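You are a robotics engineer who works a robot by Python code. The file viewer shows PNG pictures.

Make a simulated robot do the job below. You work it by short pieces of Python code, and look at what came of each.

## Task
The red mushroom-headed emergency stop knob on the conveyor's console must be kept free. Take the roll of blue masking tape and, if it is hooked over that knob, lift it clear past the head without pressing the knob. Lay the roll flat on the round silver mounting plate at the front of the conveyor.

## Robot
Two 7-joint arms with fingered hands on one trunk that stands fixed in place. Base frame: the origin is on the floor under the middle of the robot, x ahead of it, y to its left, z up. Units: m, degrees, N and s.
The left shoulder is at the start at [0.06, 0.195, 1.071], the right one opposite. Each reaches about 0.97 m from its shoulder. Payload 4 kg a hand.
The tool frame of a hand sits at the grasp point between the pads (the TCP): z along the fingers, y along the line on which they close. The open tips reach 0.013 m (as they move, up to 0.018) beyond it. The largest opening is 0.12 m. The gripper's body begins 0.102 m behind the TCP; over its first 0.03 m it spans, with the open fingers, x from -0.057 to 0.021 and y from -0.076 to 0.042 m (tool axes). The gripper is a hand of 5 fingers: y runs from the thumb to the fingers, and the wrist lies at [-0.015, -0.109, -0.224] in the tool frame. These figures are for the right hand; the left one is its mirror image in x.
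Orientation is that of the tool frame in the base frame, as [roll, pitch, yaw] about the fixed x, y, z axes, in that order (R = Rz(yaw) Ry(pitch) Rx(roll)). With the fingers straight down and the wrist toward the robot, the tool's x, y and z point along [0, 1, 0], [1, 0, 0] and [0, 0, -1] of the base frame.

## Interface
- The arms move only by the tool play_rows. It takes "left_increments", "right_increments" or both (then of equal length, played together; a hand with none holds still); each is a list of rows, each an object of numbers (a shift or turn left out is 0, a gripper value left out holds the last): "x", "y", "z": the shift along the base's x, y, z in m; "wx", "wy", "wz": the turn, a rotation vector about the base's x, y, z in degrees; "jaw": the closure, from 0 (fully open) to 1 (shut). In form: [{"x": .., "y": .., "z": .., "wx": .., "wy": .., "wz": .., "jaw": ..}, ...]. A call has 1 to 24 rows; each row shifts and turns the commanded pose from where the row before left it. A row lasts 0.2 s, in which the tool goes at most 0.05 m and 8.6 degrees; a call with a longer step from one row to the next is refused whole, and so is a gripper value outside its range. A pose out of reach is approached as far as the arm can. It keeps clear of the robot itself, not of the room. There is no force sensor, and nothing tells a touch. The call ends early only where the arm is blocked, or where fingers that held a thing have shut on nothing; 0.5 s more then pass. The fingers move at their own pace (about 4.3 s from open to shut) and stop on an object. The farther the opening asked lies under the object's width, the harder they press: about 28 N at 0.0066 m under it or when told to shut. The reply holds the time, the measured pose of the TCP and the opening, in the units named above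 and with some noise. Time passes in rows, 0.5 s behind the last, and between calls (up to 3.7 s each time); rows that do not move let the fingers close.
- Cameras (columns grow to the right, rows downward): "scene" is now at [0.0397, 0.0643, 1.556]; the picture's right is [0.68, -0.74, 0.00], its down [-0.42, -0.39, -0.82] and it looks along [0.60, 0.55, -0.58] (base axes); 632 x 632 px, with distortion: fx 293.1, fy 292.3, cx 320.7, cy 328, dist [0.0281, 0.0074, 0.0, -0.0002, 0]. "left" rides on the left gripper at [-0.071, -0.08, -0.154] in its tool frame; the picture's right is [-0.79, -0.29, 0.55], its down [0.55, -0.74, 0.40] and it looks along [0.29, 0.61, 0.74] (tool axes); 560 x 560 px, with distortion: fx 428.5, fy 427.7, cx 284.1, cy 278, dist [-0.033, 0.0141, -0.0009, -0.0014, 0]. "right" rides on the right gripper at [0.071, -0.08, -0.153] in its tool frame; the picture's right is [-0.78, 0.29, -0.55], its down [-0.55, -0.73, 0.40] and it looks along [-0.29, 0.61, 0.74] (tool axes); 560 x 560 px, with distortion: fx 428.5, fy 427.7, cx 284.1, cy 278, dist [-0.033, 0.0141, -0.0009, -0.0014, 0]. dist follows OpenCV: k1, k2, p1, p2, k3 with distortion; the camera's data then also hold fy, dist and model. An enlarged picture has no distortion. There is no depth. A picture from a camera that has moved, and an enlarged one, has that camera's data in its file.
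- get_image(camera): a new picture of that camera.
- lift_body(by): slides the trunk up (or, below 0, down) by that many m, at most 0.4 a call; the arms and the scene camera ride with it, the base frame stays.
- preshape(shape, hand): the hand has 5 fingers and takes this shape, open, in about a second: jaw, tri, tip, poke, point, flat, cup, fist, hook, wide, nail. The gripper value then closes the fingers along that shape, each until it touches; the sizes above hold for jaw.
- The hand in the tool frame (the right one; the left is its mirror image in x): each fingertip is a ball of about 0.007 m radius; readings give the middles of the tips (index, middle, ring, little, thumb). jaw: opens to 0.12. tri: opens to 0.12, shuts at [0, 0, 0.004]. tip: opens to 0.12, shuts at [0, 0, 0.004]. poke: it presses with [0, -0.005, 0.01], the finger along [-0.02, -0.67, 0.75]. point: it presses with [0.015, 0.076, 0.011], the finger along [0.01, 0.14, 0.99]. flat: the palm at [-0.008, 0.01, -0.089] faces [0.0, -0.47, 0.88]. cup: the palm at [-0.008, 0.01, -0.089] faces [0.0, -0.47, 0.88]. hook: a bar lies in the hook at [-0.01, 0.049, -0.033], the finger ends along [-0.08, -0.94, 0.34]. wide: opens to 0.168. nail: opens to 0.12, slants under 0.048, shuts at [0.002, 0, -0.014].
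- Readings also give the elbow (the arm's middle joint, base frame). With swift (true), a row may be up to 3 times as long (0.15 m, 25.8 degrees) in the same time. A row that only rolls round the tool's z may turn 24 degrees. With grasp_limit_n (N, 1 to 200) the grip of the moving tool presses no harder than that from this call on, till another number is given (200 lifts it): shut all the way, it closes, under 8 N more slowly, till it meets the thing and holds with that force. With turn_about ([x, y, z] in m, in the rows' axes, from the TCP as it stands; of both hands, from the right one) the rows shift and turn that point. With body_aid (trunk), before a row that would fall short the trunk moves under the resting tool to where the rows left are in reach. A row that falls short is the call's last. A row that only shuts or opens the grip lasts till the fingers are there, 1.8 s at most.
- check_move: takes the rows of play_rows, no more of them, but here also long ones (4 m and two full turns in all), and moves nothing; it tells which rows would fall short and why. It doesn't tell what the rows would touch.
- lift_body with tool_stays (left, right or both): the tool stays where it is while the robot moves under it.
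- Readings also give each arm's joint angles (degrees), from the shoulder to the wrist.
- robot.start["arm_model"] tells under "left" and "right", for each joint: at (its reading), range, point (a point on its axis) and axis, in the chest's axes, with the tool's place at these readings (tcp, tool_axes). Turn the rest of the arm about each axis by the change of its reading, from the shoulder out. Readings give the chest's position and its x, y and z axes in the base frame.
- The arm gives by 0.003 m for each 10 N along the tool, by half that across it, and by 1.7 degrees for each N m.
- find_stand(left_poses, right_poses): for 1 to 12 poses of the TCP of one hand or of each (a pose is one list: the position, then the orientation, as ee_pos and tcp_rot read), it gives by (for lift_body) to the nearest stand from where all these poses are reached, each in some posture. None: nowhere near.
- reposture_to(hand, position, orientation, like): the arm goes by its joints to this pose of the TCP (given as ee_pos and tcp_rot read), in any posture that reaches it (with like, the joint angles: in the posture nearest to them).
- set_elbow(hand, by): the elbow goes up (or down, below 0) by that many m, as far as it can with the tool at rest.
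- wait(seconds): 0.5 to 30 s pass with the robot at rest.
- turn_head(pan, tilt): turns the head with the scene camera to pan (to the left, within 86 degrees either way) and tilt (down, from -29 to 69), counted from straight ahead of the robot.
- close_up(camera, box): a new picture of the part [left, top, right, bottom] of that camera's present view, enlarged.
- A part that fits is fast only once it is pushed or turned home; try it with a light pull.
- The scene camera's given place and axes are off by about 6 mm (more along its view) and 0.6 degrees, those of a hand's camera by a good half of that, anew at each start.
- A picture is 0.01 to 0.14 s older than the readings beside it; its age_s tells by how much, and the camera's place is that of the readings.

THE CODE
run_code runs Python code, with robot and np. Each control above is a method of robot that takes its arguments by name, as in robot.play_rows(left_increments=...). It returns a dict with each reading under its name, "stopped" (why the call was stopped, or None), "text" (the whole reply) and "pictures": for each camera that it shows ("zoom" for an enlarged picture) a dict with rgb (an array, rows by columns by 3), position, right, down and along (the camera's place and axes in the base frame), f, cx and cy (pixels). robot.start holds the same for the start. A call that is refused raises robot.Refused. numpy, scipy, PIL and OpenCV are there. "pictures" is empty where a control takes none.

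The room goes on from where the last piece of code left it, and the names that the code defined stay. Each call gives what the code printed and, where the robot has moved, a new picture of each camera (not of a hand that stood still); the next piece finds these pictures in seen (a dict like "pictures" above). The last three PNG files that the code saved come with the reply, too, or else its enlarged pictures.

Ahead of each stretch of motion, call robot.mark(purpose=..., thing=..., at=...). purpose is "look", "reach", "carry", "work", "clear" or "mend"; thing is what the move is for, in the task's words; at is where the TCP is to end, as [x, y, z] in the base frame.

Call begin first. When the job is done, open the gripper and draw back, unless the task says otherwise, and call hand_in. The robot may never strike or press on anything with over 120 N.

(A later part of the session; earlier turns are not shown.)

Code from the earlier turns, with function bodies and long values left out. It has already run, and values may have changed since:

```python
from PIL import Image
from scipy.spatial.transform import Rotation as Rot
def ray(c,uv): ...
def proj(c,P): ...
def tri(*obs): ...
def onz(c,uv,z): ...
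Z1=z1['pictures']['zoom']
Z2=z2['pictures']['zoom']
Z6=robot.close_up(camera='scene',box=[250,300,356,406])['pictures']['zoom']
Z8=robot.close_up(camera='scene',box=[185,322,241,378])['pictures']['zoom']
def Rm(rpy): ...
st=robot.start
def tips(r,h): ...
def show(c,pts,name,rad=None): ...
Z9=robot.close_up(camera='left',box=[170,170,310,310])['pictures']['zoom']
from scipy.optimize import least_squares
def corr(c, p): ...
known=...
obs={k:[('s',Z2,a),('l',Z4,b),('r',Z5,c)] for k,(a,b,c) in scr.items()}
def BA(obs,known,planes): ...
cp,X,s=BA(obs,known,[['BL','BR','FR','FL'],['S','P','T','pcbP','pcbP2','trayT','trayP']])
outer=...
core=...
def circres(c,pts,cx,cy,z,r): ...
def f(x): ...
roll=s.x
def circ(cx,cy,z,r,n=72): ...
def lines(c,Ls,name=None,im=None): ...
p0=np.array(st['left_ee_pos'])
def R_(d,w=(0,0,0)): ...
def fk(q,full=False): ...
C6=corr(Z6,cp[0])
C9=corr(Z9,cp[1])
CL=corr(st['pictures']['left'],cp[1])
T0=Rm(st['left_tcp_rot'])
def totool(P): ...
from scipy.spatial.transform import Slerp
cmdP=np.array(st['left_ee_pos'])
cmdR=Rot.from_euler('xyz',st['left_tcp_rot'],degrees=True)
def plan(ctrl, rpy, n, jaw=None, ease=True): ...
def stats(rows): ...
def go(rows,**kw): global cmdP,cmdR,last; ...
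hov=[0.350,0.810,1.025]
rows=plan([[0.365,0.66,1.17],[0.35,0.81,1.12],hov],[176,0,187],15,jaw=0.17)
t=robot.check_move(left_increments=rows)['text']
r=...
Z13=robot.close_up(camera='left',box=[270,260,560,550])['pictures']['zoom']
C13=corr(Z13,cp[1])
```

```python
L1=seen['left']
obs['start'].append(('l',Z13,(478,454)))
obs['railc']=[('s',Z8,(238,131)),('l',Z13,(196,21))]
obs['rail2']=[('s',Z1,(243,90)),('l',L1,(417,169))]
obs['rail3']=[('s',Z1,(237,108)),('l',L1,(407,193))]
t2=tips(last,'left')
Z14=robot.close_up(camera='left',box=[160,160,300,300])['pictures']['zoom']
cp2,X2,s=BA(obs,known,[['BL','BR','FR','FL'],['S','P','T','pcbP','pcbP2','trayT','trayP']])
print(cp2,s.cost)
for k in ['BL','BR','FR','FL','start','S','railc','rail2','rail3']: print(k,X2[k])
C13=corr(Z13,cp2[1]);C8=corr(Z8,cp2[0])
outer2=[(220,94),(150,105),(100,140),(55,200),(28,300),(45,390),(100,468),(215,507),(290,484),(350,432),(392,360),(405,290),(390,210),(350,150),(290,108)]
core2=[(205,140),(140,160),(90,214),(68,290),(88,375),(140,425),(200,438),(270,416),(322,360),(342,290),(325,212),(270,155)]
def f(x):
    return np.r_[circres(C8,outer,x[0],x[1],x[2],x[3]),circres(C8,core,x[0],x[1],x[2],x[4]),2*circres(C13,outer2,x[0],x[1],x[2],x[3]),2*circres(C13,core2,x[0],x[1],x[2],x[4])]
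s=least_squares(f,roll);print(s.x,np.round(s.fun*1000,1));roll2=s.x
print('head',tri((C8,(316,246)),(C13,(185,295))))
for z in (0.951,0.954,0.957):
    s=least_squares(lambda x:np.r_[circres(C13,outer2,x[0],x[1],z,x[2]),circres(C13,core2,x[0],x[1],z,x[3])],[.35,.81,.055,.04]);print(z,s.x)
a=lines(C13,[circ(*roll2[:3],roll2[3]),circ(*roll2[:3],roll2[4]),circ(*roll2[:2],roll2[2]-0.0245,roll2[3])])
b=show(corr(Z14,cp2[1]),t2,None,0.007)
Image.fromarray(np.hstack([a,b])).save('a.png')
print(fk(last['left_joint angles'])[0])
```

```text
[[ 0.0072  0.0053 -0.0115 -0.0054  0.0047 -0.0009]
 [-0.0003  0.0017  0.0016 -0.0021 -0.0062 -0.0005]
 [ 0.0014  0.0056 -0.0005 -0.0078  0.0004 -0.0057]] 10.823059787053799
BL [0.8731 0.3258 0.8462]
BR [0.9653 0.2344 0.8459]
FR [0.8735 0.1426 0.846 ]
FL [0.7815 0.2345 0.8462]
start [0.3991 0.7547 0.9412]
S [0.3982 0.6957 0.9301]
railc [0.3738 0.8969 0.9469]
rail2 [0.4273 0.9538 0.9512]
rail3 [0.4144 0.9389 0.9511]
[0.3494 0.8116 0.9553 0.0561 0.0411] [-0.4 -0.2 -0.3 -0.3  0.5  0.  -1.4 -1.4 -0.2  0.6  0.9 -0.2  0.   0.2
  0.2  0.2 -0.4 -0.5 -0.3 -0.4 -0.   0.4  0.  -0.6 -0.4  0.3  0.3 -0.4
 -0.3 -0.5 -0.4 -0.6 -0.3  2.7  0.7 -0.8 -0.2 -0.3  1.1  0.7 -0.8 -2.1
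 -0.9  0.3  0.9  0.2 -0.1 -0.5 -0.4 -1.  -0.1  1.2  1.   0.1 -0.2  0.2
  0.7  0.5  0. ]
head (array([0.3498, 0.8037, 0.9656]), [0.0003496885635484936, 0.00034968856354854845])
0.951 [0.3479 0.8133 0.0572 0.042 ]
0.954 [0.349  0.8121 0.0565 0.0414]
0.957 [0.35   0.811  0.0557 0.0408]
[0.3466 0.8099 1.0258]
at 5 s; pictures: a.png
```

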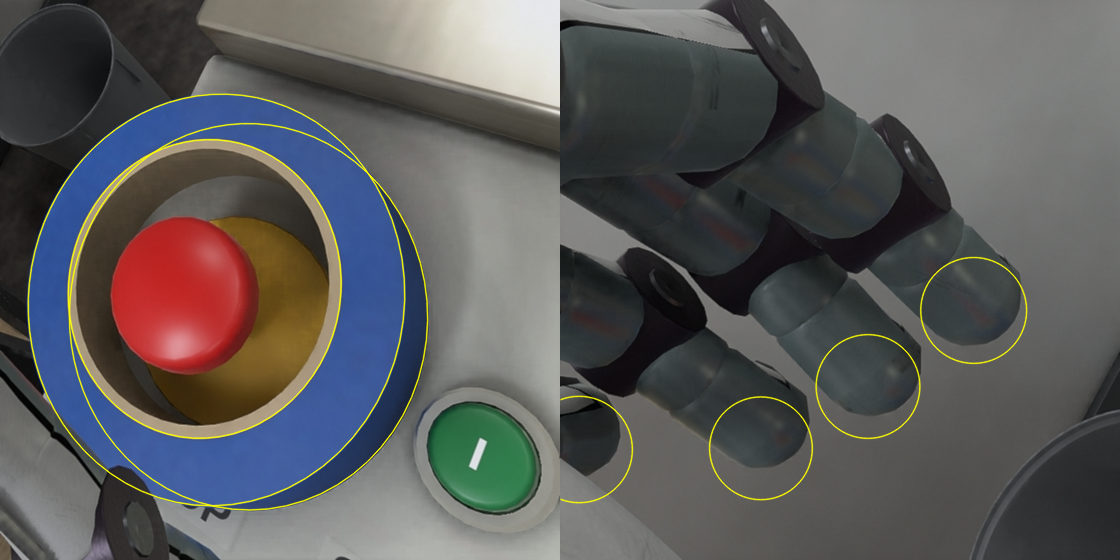

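```python
g=cmdP+[0.003,0.002,-0.076]
robot.mark(purpose='reach',thing='roll of blue masking tape',at=list(map(float,g)))
rows=plan([g+[0,0,0.04],g],None,7);print(stats(rows))
go(rows);
```

```text
(np.float64(0.01729894523542442), np.float64(0.0))
stopped None cmd [0.353 0.812 0.949] [ 176.    0. -173.]
time_s 7.2
left_ee_pos [0.3527, 0.8091, 0.9513]
left_tcp_rot [176.0, 0.2, -172.9]
left_opening 0.1409
left_shape wide
left_fingertips [[-0.0068, 0.0774, -0.0009], [0.0113, 0.0772, -0.0016], [0.0281, 0.0767, -0.0049], [0.0436, 0.0782, -0.023], [-0.0005, -0.0771, -0.0044]]
left_joint angles [38.9, 20.6, -18.3, 95.6, -67.8, 32.3, 94.6]
left_elbow [0.1757, 0.4052, 1.3307]
left joints allow a turn about the tool's z of [30.0, -80.0]
chest position [0.0013, 0.0019, 1.0712]
at 7 s; pictures: scene, left
```

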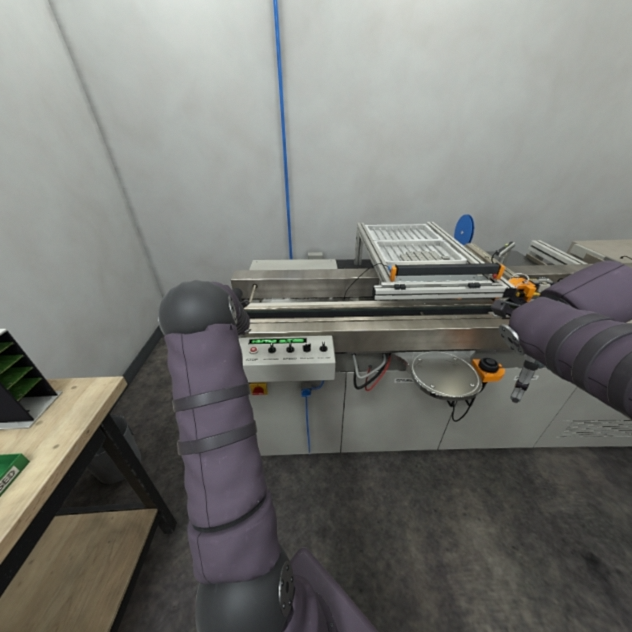

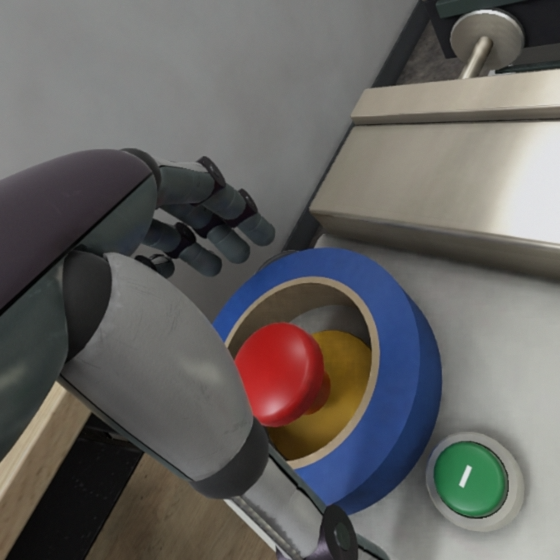

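```python
r=robot.get_image(camera='left');print(r['left_ee_pos'],r['left_tcp_rot'])
L2=r['pictures']['left']
zz=robot.close_up(camera='left',box=[190,230,470,510]);Z15=zz['pictures']['zoom'];print(zz.get('left_ee_pos'),zz.get('left_tcp_rot'))
C15=corr(Z15,cp2[1])
a=lines(C15,[circ(*roll2[:3],roll2[3]),circ(*roll2[:3],roll2[4]),circ(*roll2[:2],roll2[2]-0.0245,roll2[3])])
Image.fromarray(np.hstack([Z15['rgb'],a])).save('a.png')
print(tri((C13,(478,454)),(corr(L2,cp2[1]),(465.5,476))),tri((C13,(196,21)),(corr(L2,cp2[1]),(309,210))))
```

```text
Traceback (most recent call last):
  File "code14", line 1, in <module>
    r=robot.get_image(camera='left');print(r['left_ee_pos'],r['left_tcp_rot'])
                                           ~^^^^^^^^^^^^^^^
KeyError: 'left_ee_pos'
at 7 s; pictures: none, as the robot has not moved
```

```python
L2=r['pictures']['left']
Z15=robot.close_up(camera='left',box=[190,230,470,510])['pictures']['zoom']
print(L2['position'],Z15['position'],seen['left']['position'])
C15=corr(Z15,cp2[1])
a=lines(C15,[circ(*roll2[:3],roll2[3]),circ(*roll2[:3],roll2[4]),circ(*roll2[:2],roll2[2]-0.0245,roll2[3])])
Image.fromarray(np.hstack([Z15['rgb'],a])).save('a.png')
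print(tri((C13,(478,454)),(corr(L2,cp2[1]),(465.5,476))),tri((C13,(196,21)),(corr(L2,cp2[1]),(309,210))))
print(np.array(last['left_ee_pos'])+Rm(last['left_tcp_rot'])@np.array([-0.071,-0.08,-0.154]),fk(last['left_joint angles'])[0])
```

```text
[0.4326 0.7291 1.0979] [0.4326 0.7291 1.0979] [0.4326 0.7291 1.0979]
(array([0.4003, 0.754 , 0.9494]), [0.0002715487581586856, 0.0002715487581586309]) (array([0.3743, 0.8953, 0.9491]), [8.509714582912388e-06, 8.509714582796234e-06])
[0.4338 0.728  1.0996] [0.3499 0.8087 0.9511]
at 7 s; pictures: a.png
```

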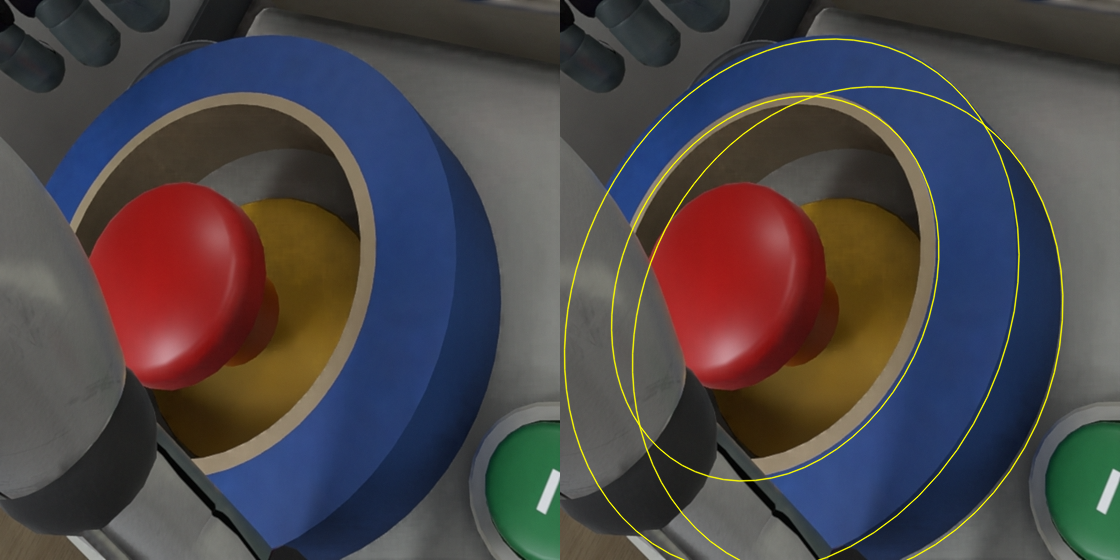

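```python
robot.mark(purpose='reach',thing='roll of blue masking tape',at=list(map(float,cmdP)))
go([dict(jaw=0.45)],grasp_limit_n=16);print(last['text'])
```

```text
stopped None cmd [0.353 0.812 0.949] [ 176.    0. -173.]
time_s 8.8
left_ee_pos [0.3515, 0.8094, 0.9503]
left_tcp_rot [176.1, 0.1, -173.0]
left_opening 0.1047
left_shape wide
left_fingertips [[-0.0055, 0.0576, 0.0051], [0.0109, 0.0591, 0.0045], [0.0283, 0.0528, 0.0005], [0.0431, 0.0503, -0.0147], [0.0, -0.0651, 0.0022]]
left_joint angles [39.0, 20.5, -18.1, 95.3, -67.1, 32.5, 93.9]
left_elbow [0.1722, 0.4046, 1.3307]
left joints allow a turn about the tool's z of [30.0, -80.0]
chest position [0.0012, 0.0019, 1.0713]
time_s: 8.8
left_ee_pos: [0.3515, 0.8094, 0.9503]
left_tcp_rot: [176.1, 0.1, -173.0]
left_opening: 0.1047
left_shape: wide
left_fingertips: [[-0.0055, 0.0576, 0.0051], [0.0109, 0.0591, 0.0045], [0.0283, 0.0528, 0.0005], [0.0431, 0.0503, -0.0147], [0.0, -0.0651, 0.0022]]
left_joint angles: [39.0, 20.5, -18.1, 95.3, -67.1, 32.5, 93.9]
left_elbow: [0.1722, 0.4046, 1.3307]
right_ee_pos: [0.6081, 0.0352, 1.1471]
right_tcp_rot: [-179.9, 0.1, 90.1]
right_opening: 0.1197
right_shape: jaw
right_fingertips: [[0.0059, 0.0663, 0.0051], [-0.0114, 0.0666, 0.005], [-0.0284, 0.0678, -0.0004], [-0.0438, 0.069, -0.0182], [0.0003, -0.067, 0.0025]]
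right_joint angles: [-46.8, 25.1, -9.4, 94.0, -44.3, 49.7, 58.2]
right_elbow: [0.1891, -0.1745, 1.3995]
left joints allow a turn about the tool's z of: [30.0, -80.0]
trunk travel left (down, up): [-0.493, 0.097]
chest position: [0.0012, 0.0019, 1.0713]
chest axes: [[1.0, 0.0001, -0.0014], [-0.0001, 1.0, -0.0016], [0.0014, 0.0016, 1.0]]
head pan, tilt: [42.6, 35.1]
at 9 s; pictures: scene, left
```

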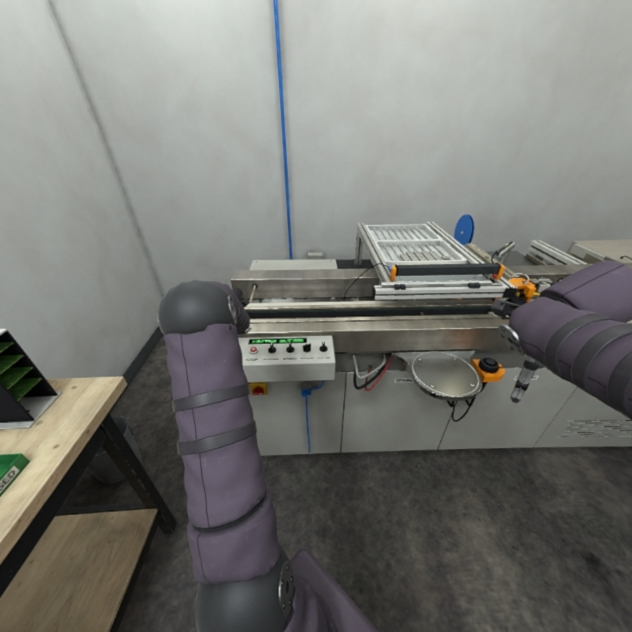

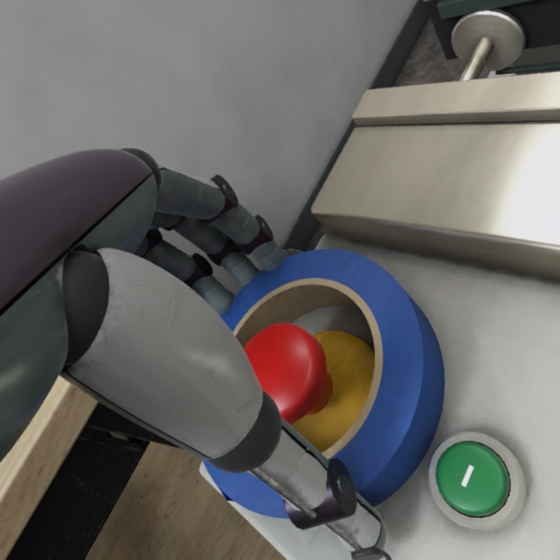

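```python
grip=last;Lg=seen['left']
Zg=robot.close_up(camera='left',box=[180,240,460,520])['pictures']['zoom']
up=cmdP+[0,-0.002,0.08]
robot.mark(purpose='carry',thing='roll of blue masking tape',at=list(map(float,up)))
rows=plan([up],None,9);print(stats(rows))
go(rows)
Zu=robot.close_up(camera='left',box=[180,240,460,520])['pictures']['zoom']
Image.fromarray(np.hstack([Zg['rgb'],Zu['rgb']])).save('a.png')
```

```text
(np.float64(0.012503905639839163), np.float64(0.0))
stopped None cmd [0.353 0.81  1.029] [ 176.    0. -173.]
time_s 11.0
left_ee_pos [0.3523, 0.8097, 1.0301]
left_tcp_rot [176.0, 0.2, -172.9]
left_opening 0.1116
left_shape wide
left_fingertips [[-0.0058, 0.0565, 0.0036], [0.0109, 0.0591, 0.0045], [0.0267, 0.0535, 0.0002], [0.0431, 0.0503, -0.0147], [0.0, -0.0639, 0.0028]]
left_joint angles [38.2, 15.3, -14.7, 89.8, -58.4, 41.1, 81.6]
left_elbow [0.1553, 0.3902, 1.35]
left joints allow a turn about the tool's z of [120.0, -70.0]
chest position [0.0013, 0.002, 1.0712]
at 11 s; pictures: scene, left, a.png
```

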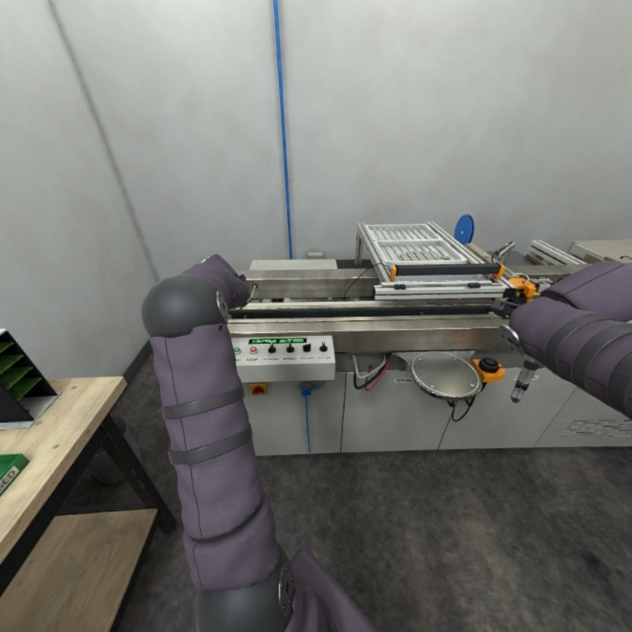

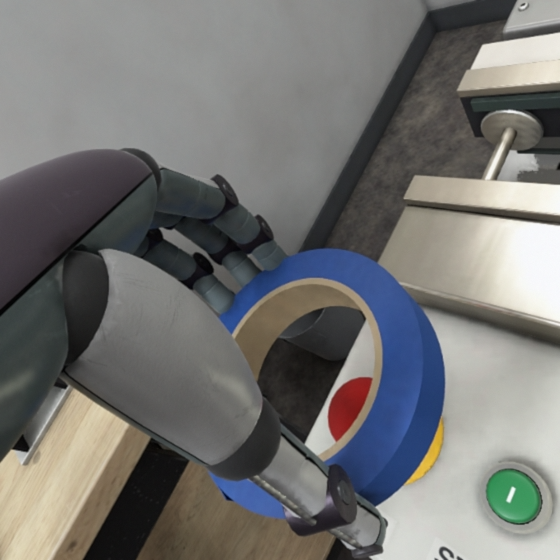

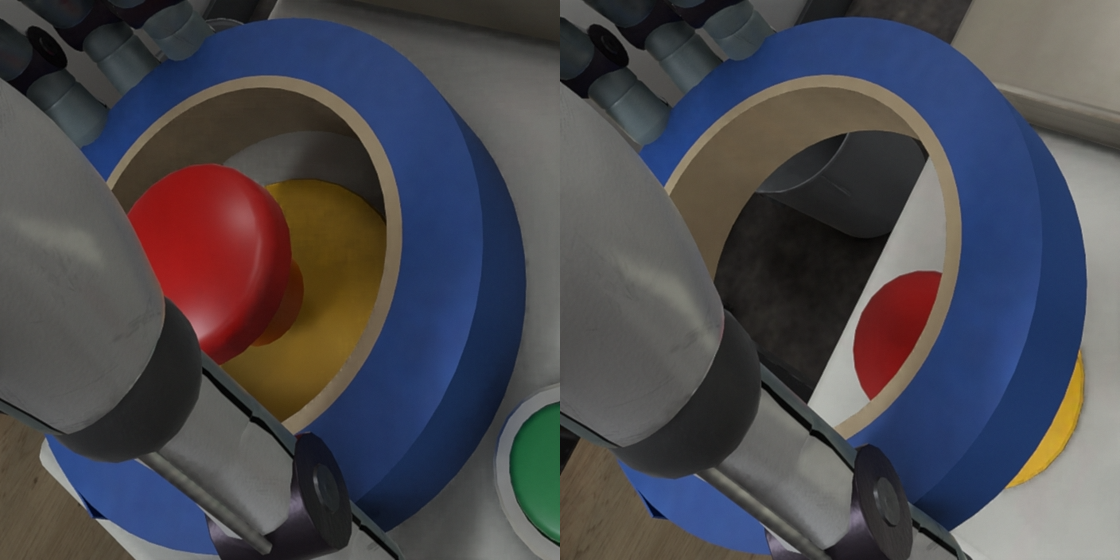

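```python
C6=corr(Z6,cp2[0]);C2=corr(Z2,cp2[0])
nn=np.array([1,1,0])/2**.5;tt=np.array([1,-1,0])/2**.5
for p in [(507,373),(490,213)]:
    P=onz(C6,p,0.93);print('console end',P,P@nn,P@tt)
for p in [(10,26),(580,16)]:
    P=onz(C2,p,0.948);print('rail top',P,P@nn,P@tt)
pc=np.mean([X2[k] for k in('BL','BR','FL','FR')],0);print('plate',pc,pc@nn,pc@tt)
hov2=np.array([0.873,0.230,0.905])
rows=plan([[0.52,0.58,1.06],[0.85,0.24,1.07],hov2],[176,0,87],23)
print(stats(rows));p=cmdP.copy()
for r in rows:
    p=p+[r['x'],r['y'],r['z']];print(p,round(p@nn,3),round(p@tt,3))
print(robot.check_move(left_increments=rows+[R_((0.002,0,-0.04))])['text'])
```

```text
console end [0.5781 0.4822 0.93  ] 0.7497002203892864 0.06782488353596264
console end [0.6792 0.5808 0.93  ] 0.8909120617216948 0.06959258223169605
rail top [0.842  0.4238 0.948 ] 0.8950376369911104 0.2956776492197122
rail top [1.0935 0.1674 0.948 ] 0.8915427066903778 0.6548610868864178
plate [0.8733 0.2343 0.8461] 0.7832376381701078 0.451841804004683
(np.float64(0.040747449246859295), np.float64(4.9019607843137525))
[0.3586 0.8024 1.03  ] 0.821 -0.314
[0.3723 0.7839 1.0324] 0.818 -0.291
[0.3944 0.7549 1.0357] 0.813 -0.255
[0.4195 0.723  1.039 ] 0.808 -0.215
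[0.4451 0.6913 1.0418] 0.804 -0.174
[0.471 0.66  1.044] 0.8 -0.134
[0.4972 0.6288 1.0457] 0.796 -0.093
[0.5237 0.5979 1.0468] 0.793 -0.052
[0.5504 0.5671 1.0473] 0.79 -0.012
[0.5773 0.5365 1.0471] 0.788 0.029
[0.6044 0.5061 1.0461] 0.785 0.07
[0.6318 0.4759 1.0443] 0.783 0.11
[0.6592 0.446  1.0415] 0.781 0.151
[0.6868 0.4162 1.0375] 0.78 0.191
[0.7144 0.3868 1.0322] 0.779 0.232
[0.742  0.3577 1.025 ] 0.778 0.272
[0.7695 0.3291 1.0157] 0.777 0.311
[0.7967 0.3014 1.0033] 0.776 0.35
[0.823  0.2751 0.9867] 0.777 0.387
[0.8472 0.2518 0.9637] 0.777 0.421
[0.8645 0.2362 0.9356] 0.778 0.444
[0.8713 0.2309 0.9143] 0.779 0.453
[0.873 0.23  0.905] 0.78 0.455
every row is in reach
left fingertips at the last pose, as now bent (base frame): [[0.93, 0.219, 0.866], [0.933, 0.236, 0.865], [0.928, 0.252, 0.869], [0.925, 0.269, 0.884], [0.81, 0.231, 0.858]]
at 11 s; pictures: scene
```

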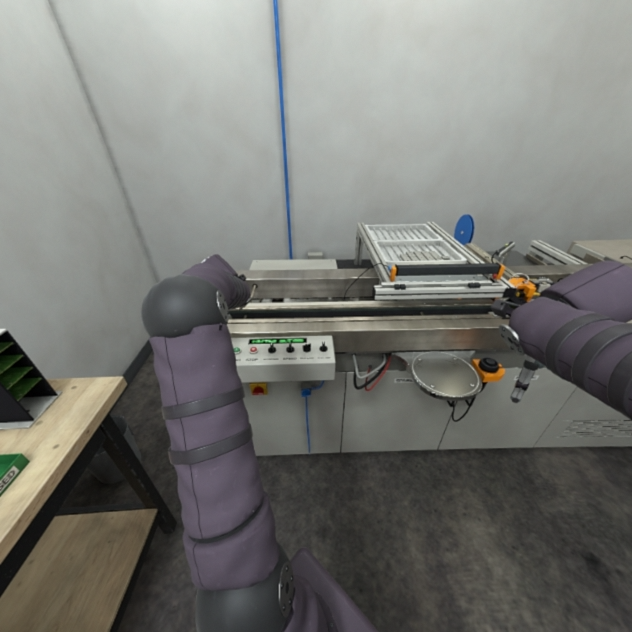

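```python
robot.mark(purpose='carry',thing='roll of blue masking tape',at=[0.874,0.230,0.865])
go(rows)
Zh=robot.close_up(camera='left',box=[180,240,460,520])['pictures']['zoom']
Zs=robot.close_up(camera='scene',box=[395,310,505,420])['pictures']['zoom']
```

```text
stopped None cmd [0.873 0.23  0.905] [176.   0.  87.]
time_s 16.2
left_ee_pos [0.8704, 0.2284, 0.9045]
left_tcp_rot [176.0, 0.4, 87.1]
left_opening 0.1116
left_shape wide
left_fingertips [[-0.0046, 0.0556, 0.0033], [0.0109, 0.0591, 0.0045], [0.0267, 0.0535, 0.0002], [0.0431, 0.0503, -0.0147], [0.0, -0.0627, 0.0029]]
left_joint angles [11.3, 61.7, 26.5, 56.2, -64.9, 34.1, 29.0]
left_elbow [0.3807, 0.2863, 1.1832]
left joints allow a turn about the tool's z of [30.0, -50.0]
chest position [0.0027, 0.0011, 1.0719]
at 16 s; pictures: scene, left, 044_zoom.png, 045_zoom.png
```

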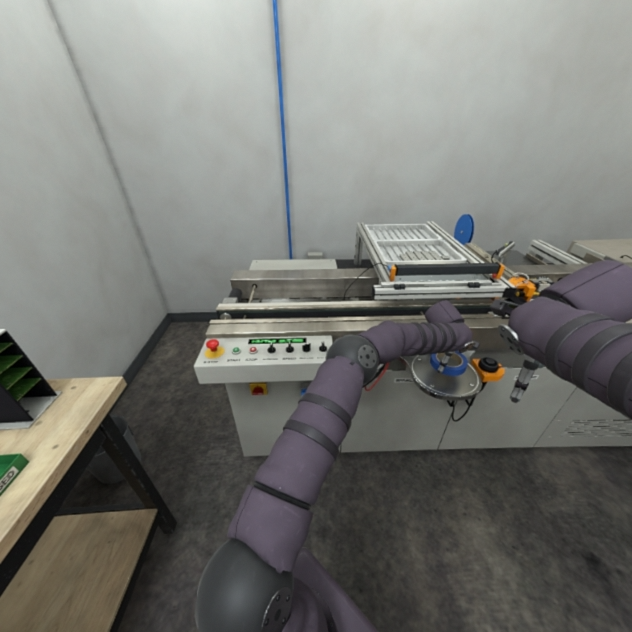

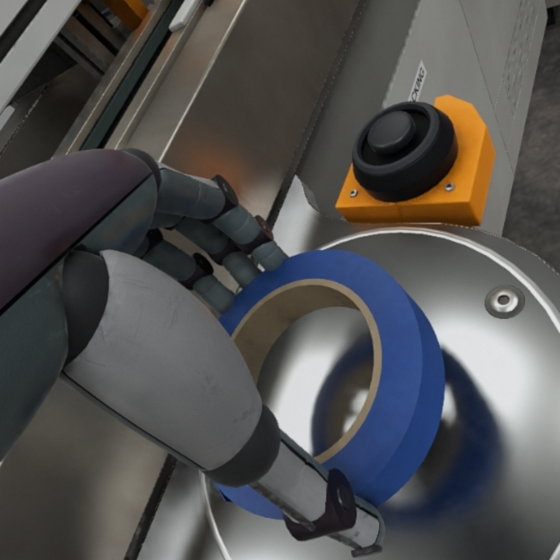

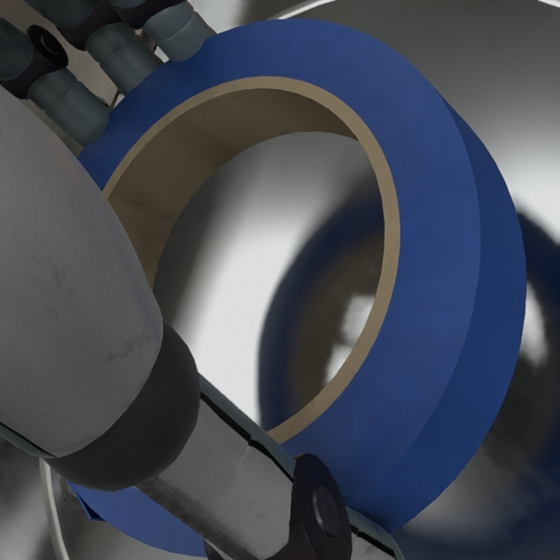

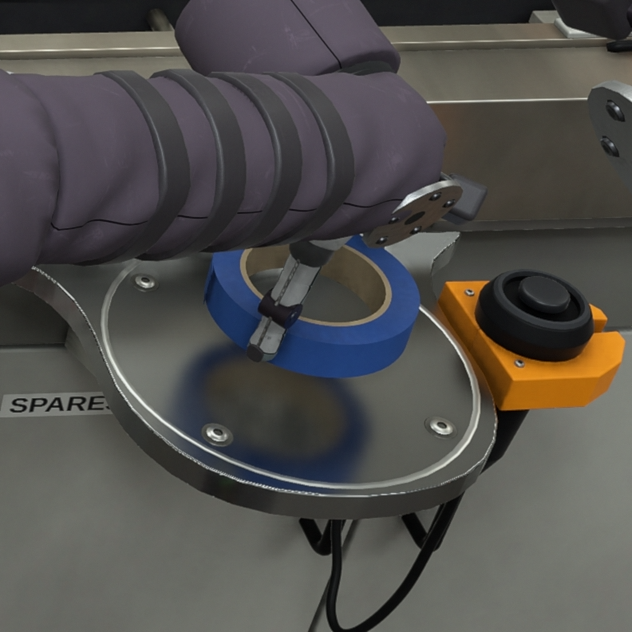

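```python
L3=seen['left'];CL3=corr(L3,cp2[1])
print(proj(CL3,np.array([X2['FR'],X2['o1'],X2['o2'],X2['BL']])))
Z16=robot.close_up(camera='left',box=[330,140,540,350])['pictures']['zoom']
obs3={k:list(v) for k,v in obs.items()}
obs3['FR'].append(('l',L3,(505,299)));obs3['o1'].append(('l',L3,(353,192.5)));obs3['o2'].append(('l',L3,(449.5,186.5)))
cp3,X3,s=BA(obs3,known,[['BL','BR','FR','FL'],['S','P','T','pcbP','pcbP2','trayT','trayP']])
print(cp3,s.cost)
for k in ['BL','BR','FR','FL','o1','o2','start','S','railc']: print(k,X3[k])
# roll in the hand, as gripped
Pg=np.array([0.3517,0.8097,0.950]);Tg=Rm([176,0.15,187])
rc=Tg.T@(np.array([0.349,0.8085,0.9305])-Pg)
rb=np.array(last['left_ee_pos'])+Rm(last['left_tcp_rot'])@rc;print('roll bottom',rb)
print(L3['position'],np.array(last['left_ee_pos'])+Rm(last['left_tcp_rot'])@np.array([-0.071,-0.08,-0.154]))
lines(corr(Zs,cp3[0]),[circ(*rb,0.056),circ(*(rb+[0,0,0.025]),0.056),circ(*(rb+[0,0,0.025]),0.041)],'a.png')
Image.fromarray(Z16['rgb']).save('b.png')
```

```text
[[503.4079 302.8285]
 [354.2097 194.3289]
 [449.2213 188.4909]
 [220.648  480.3057]]
[[ 0.0063  0.0058 -0.0117 -0.0048  0.0058 -0.0019]
 [-0.0001  0.0029  0.0011  0.0008 -0.0063 -0.0007]
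 [ 0.0014  0.0059 -0.0009 -0.0068  0.0019 -0.0061]] 13.626921281495031
BL [0.8725 0.3249 0.8477]
BR [0.9646 0.2337 0.8476]
FR [0.873  0.1415 0.8476]
FL [0.781  0.2338 0.8476]
o1 [0.9847 0.1686 0.86  ]
o2 [0.9408 0.1249 0.8595]
start [0.3991 0.754  0.9416]
S [0.3983 0.6953 0.9302]
railc [0.3738 0.8963 0.9469]
roll bottom [0.8697 0.2312 0.885 ]
[0.7749 0.1641 1.0524] [0.7764 0.1631 1.053 ]
at 16 s; pictures: a.png, b.png
```

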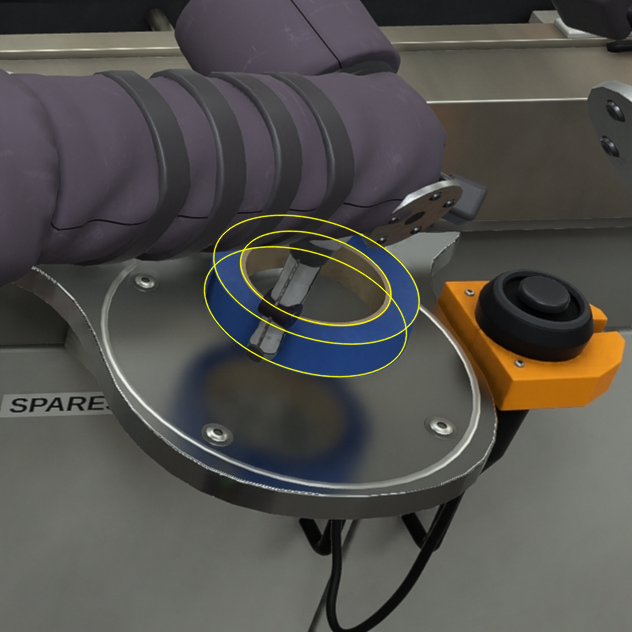

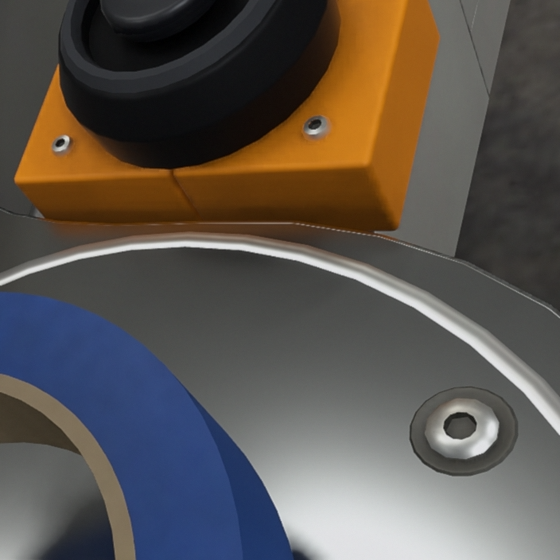

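```python
dn=cmdP+[0.002,0.002,-0.0405]
robot.mark(purpose='carry',thing='roll of blue masking tape',at=list(map(float,dn)))
fr=np.array([5,9,9,7,5,3,1.5,1.0]);fr/=fr.sum()
go([R_((dn-cmdP)*k) for k in fr])
Zd=robot.close_up(camera='left',box=[180,240,460,520])['pictures']['zoom']
Zs2=robot.close_up(camera='scene',box=[405,335,485,415])['pictures']['zoom']
print(Zd['position'])
Image.fromarray(np.hstack([Zh['rgb'],Zd['rgb']])).save('a.png');Image.fromarray(Zs2['rgb']).save('b.png')
```

```text
stopped None cmd [0.875  0.232  0.8645] [176.   0.  87.]
time_s 18.3
left_ee_pos [0.873, 0.2306, 0.8669]
left_tcp_rot [176.2, 0.5, 87.1]
left_opening 0.1047
left_shape wide
left_fingertips [[-0.0066, 0.0566, 0.0046], [0.0109, 0.0591, 0.0045], [0.0281, 0.0533, 0.0009], [0.0431, 0.0503, -0.0147], [-0.0001, -0.0653, 0.002]]
left_joint angles [11.4, 64.9, 24.2, 55.2, -65.8, 30.9, 30.1]
left_elbow [0.3908, 0.2799, 1.1649]
left joints allow a turn about the tool's z of [20.0, -50.0]
chest position [0.0026, 0.0011, 1.072]
[0.778  0.1666 1.0152]
at 18 s; pictures: scene, left, a.png, b.png
```

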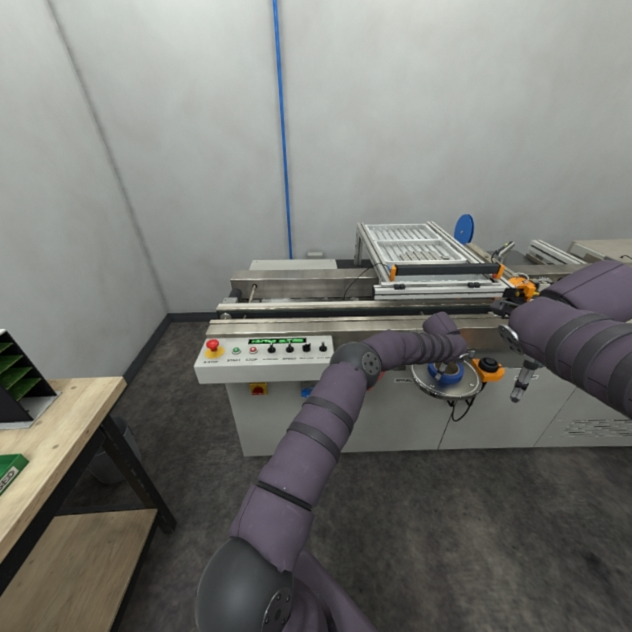

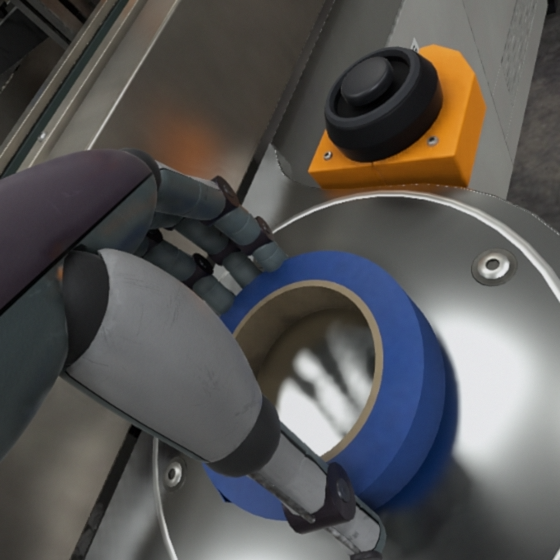

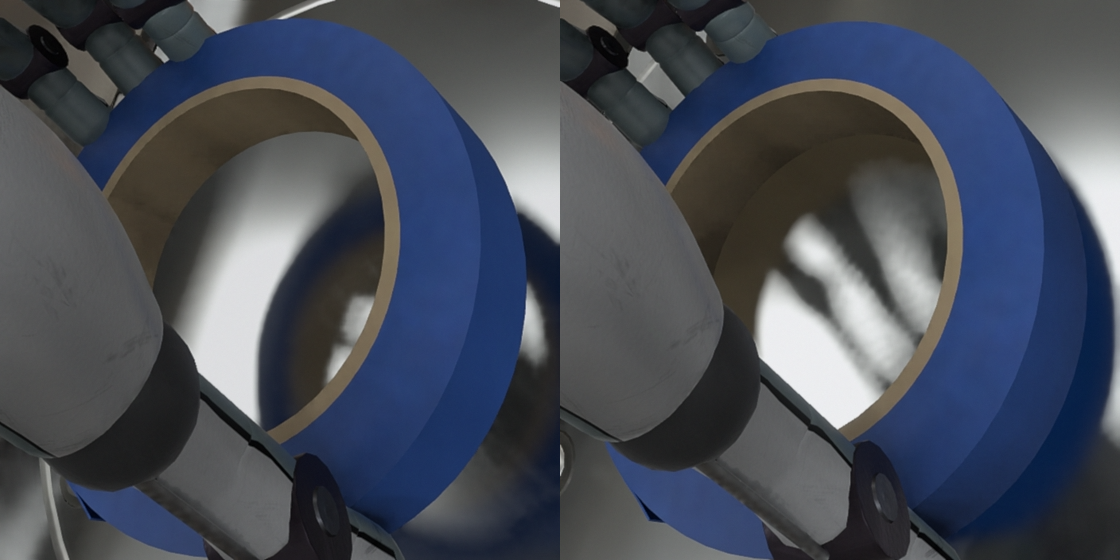

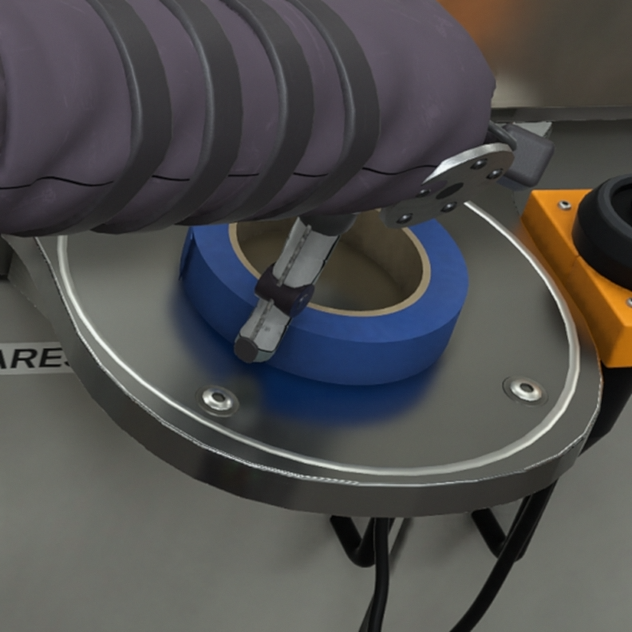

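```python
end=np.array([0.74,0.25,1.02])
robot.mark(purpose='clear',thing='roll of blue masking tape',at=list(map(float,end)))
r1=[R_((0,0,0.008)),R_((0,0,0.015)),R_((-0.001,0,0.02))]
sv=cmdP.copy();cmdP=cmdP+[-0.001,0,0.043]
r2=plan([cmdP+[-0.005,0,0.07],end],None,8,ease=False);cmdP=sv
l=r2.pop();d=np.array([l['x'],l['y'],l['z']]);r2+=[R_(d*0.7),R_(d*0.3)]
t=robot.check_move(left_increments=r1+r2)['text'];print(t,stats(r1+r2))
go([dict(jaw=0.21)])
if last['left_opening']>0.128 and t.startswith('every row'):
    go(r1+r2)
    robot.close_up(camera='scene',box=[395,325,505,435]);robot.close_up(camera='scene',box=[170,305,276,411]);robot.close_up(camera='scene',box=[250,300,356,406])
```

```text
every row is in reach
left fingertips at the last pose, as now bent (base frame): [[0.794, 0.239, 1.02], [0.798, 0.256, 1.02], [0.792, 0.273, 1.024], [0.79, 0.288, 1.039], [0.673, 0.251, 1.014]] (np.float64(0.02326000395009779), np.float64(0.0))
stopped None cmd [0.875  0.232  0.8645] [176.   0.  87.]
time_s 19.7
left_ee_pos [0.8734, 0.2297, 0.8658]
left_tcp_rot [175.9, 0.1, 87.0]
left_opening 0.132
left_shape wide
left_fingertips [[-0.0066, 0.0733, 0.0009], [0.0109, 0.074, 0.0019], [0.0277, 0.0739, -0.0033], [0.0437, 0.0743, -0.0216], [0.0, -0.0732, -0.0016]]
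left_joint angles [11.2, 64.9, 23.6, 55.5, -66.3, 30.3, 30.8]
left_elbow [0.39, 0.2826, 1.1624]
left joints allow a turn about the tool's z of [20.0, -50.0]
chest position [0.0027, 0.0011, 1.0719]
stopped None cmd [0.74 0.25 1.02] [176.   0.  87.]
time_s 22.7
left_ee_pos [0.7391, 0.2466, 1.0212]
left_tcp_rot [175.8, 0.1, 87.0]
left_opening 0.1304
left_shape wide
left_fingertips [[-0.0066, 0.0733, 0.0009], [0.0109, 0.074, 0.0019], [0.0277, 0.0739, -0.0033], [0.0437, 0.0743, -0.0216], [0.0002, -0.0736, -0.0023]]
left_joint angles [16.2, 29.9, 24.9, 94.0, -63.8, 29.0, 40.6]
left_elbow [0.2619, 0.3319, 1.3266]
left joints allow a turn about the tool's z of [80.0, -110.0]
chest position [0.0029, 0.0001, 1.0694]
at 23 s; pictures: scene, left, 055_zoom.png, 056_zoom.png, 057_zoom.png
```

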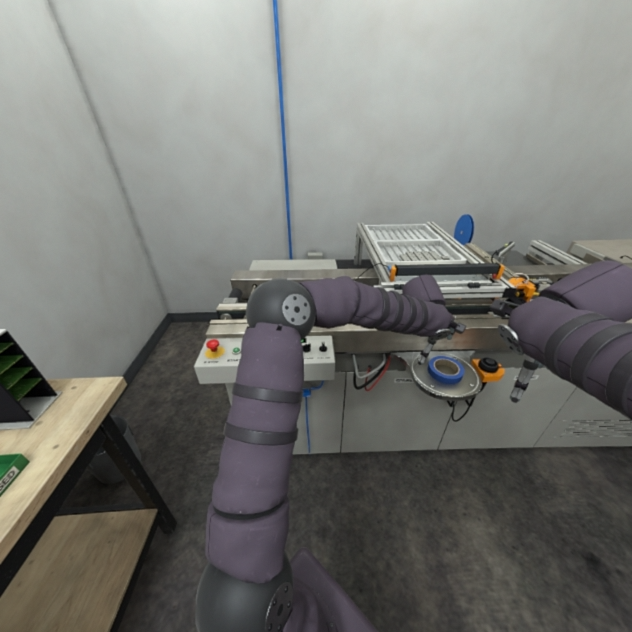

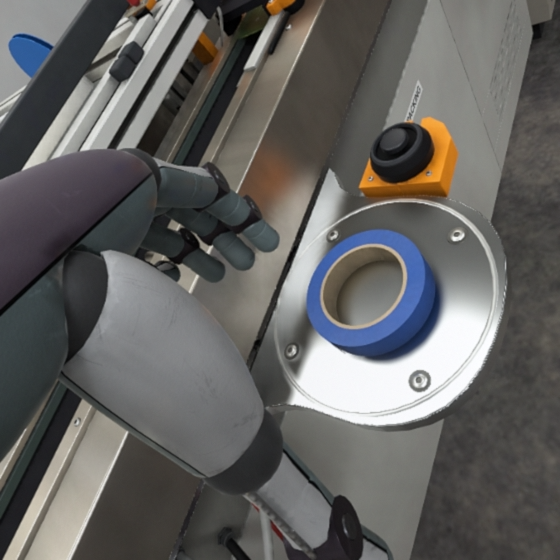

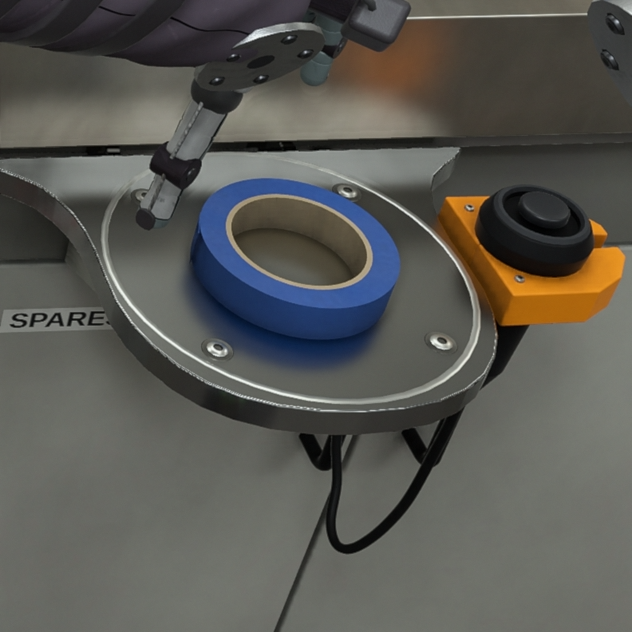

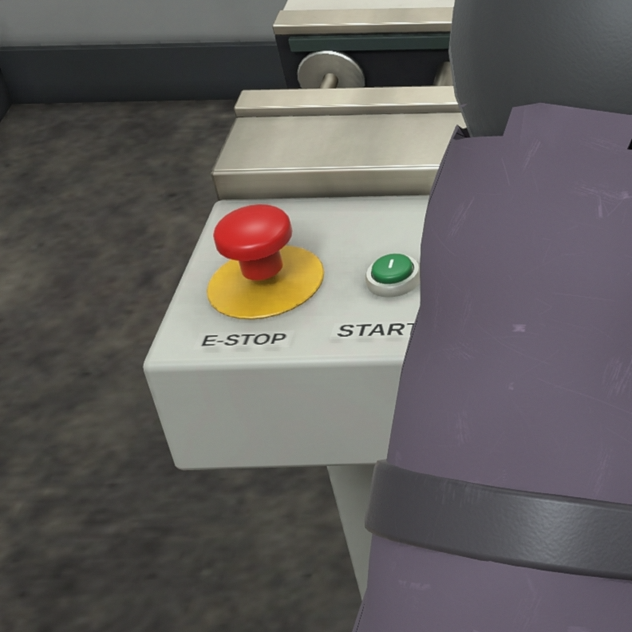

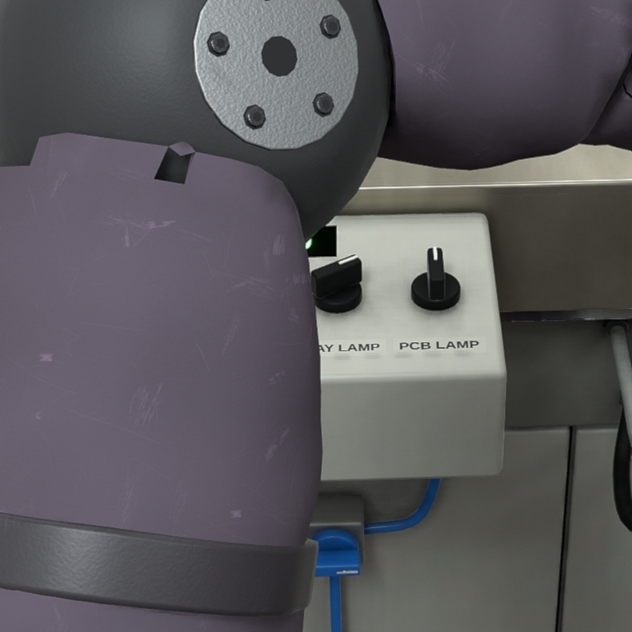

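Request:
hand_in()

```text
Handed in.
```

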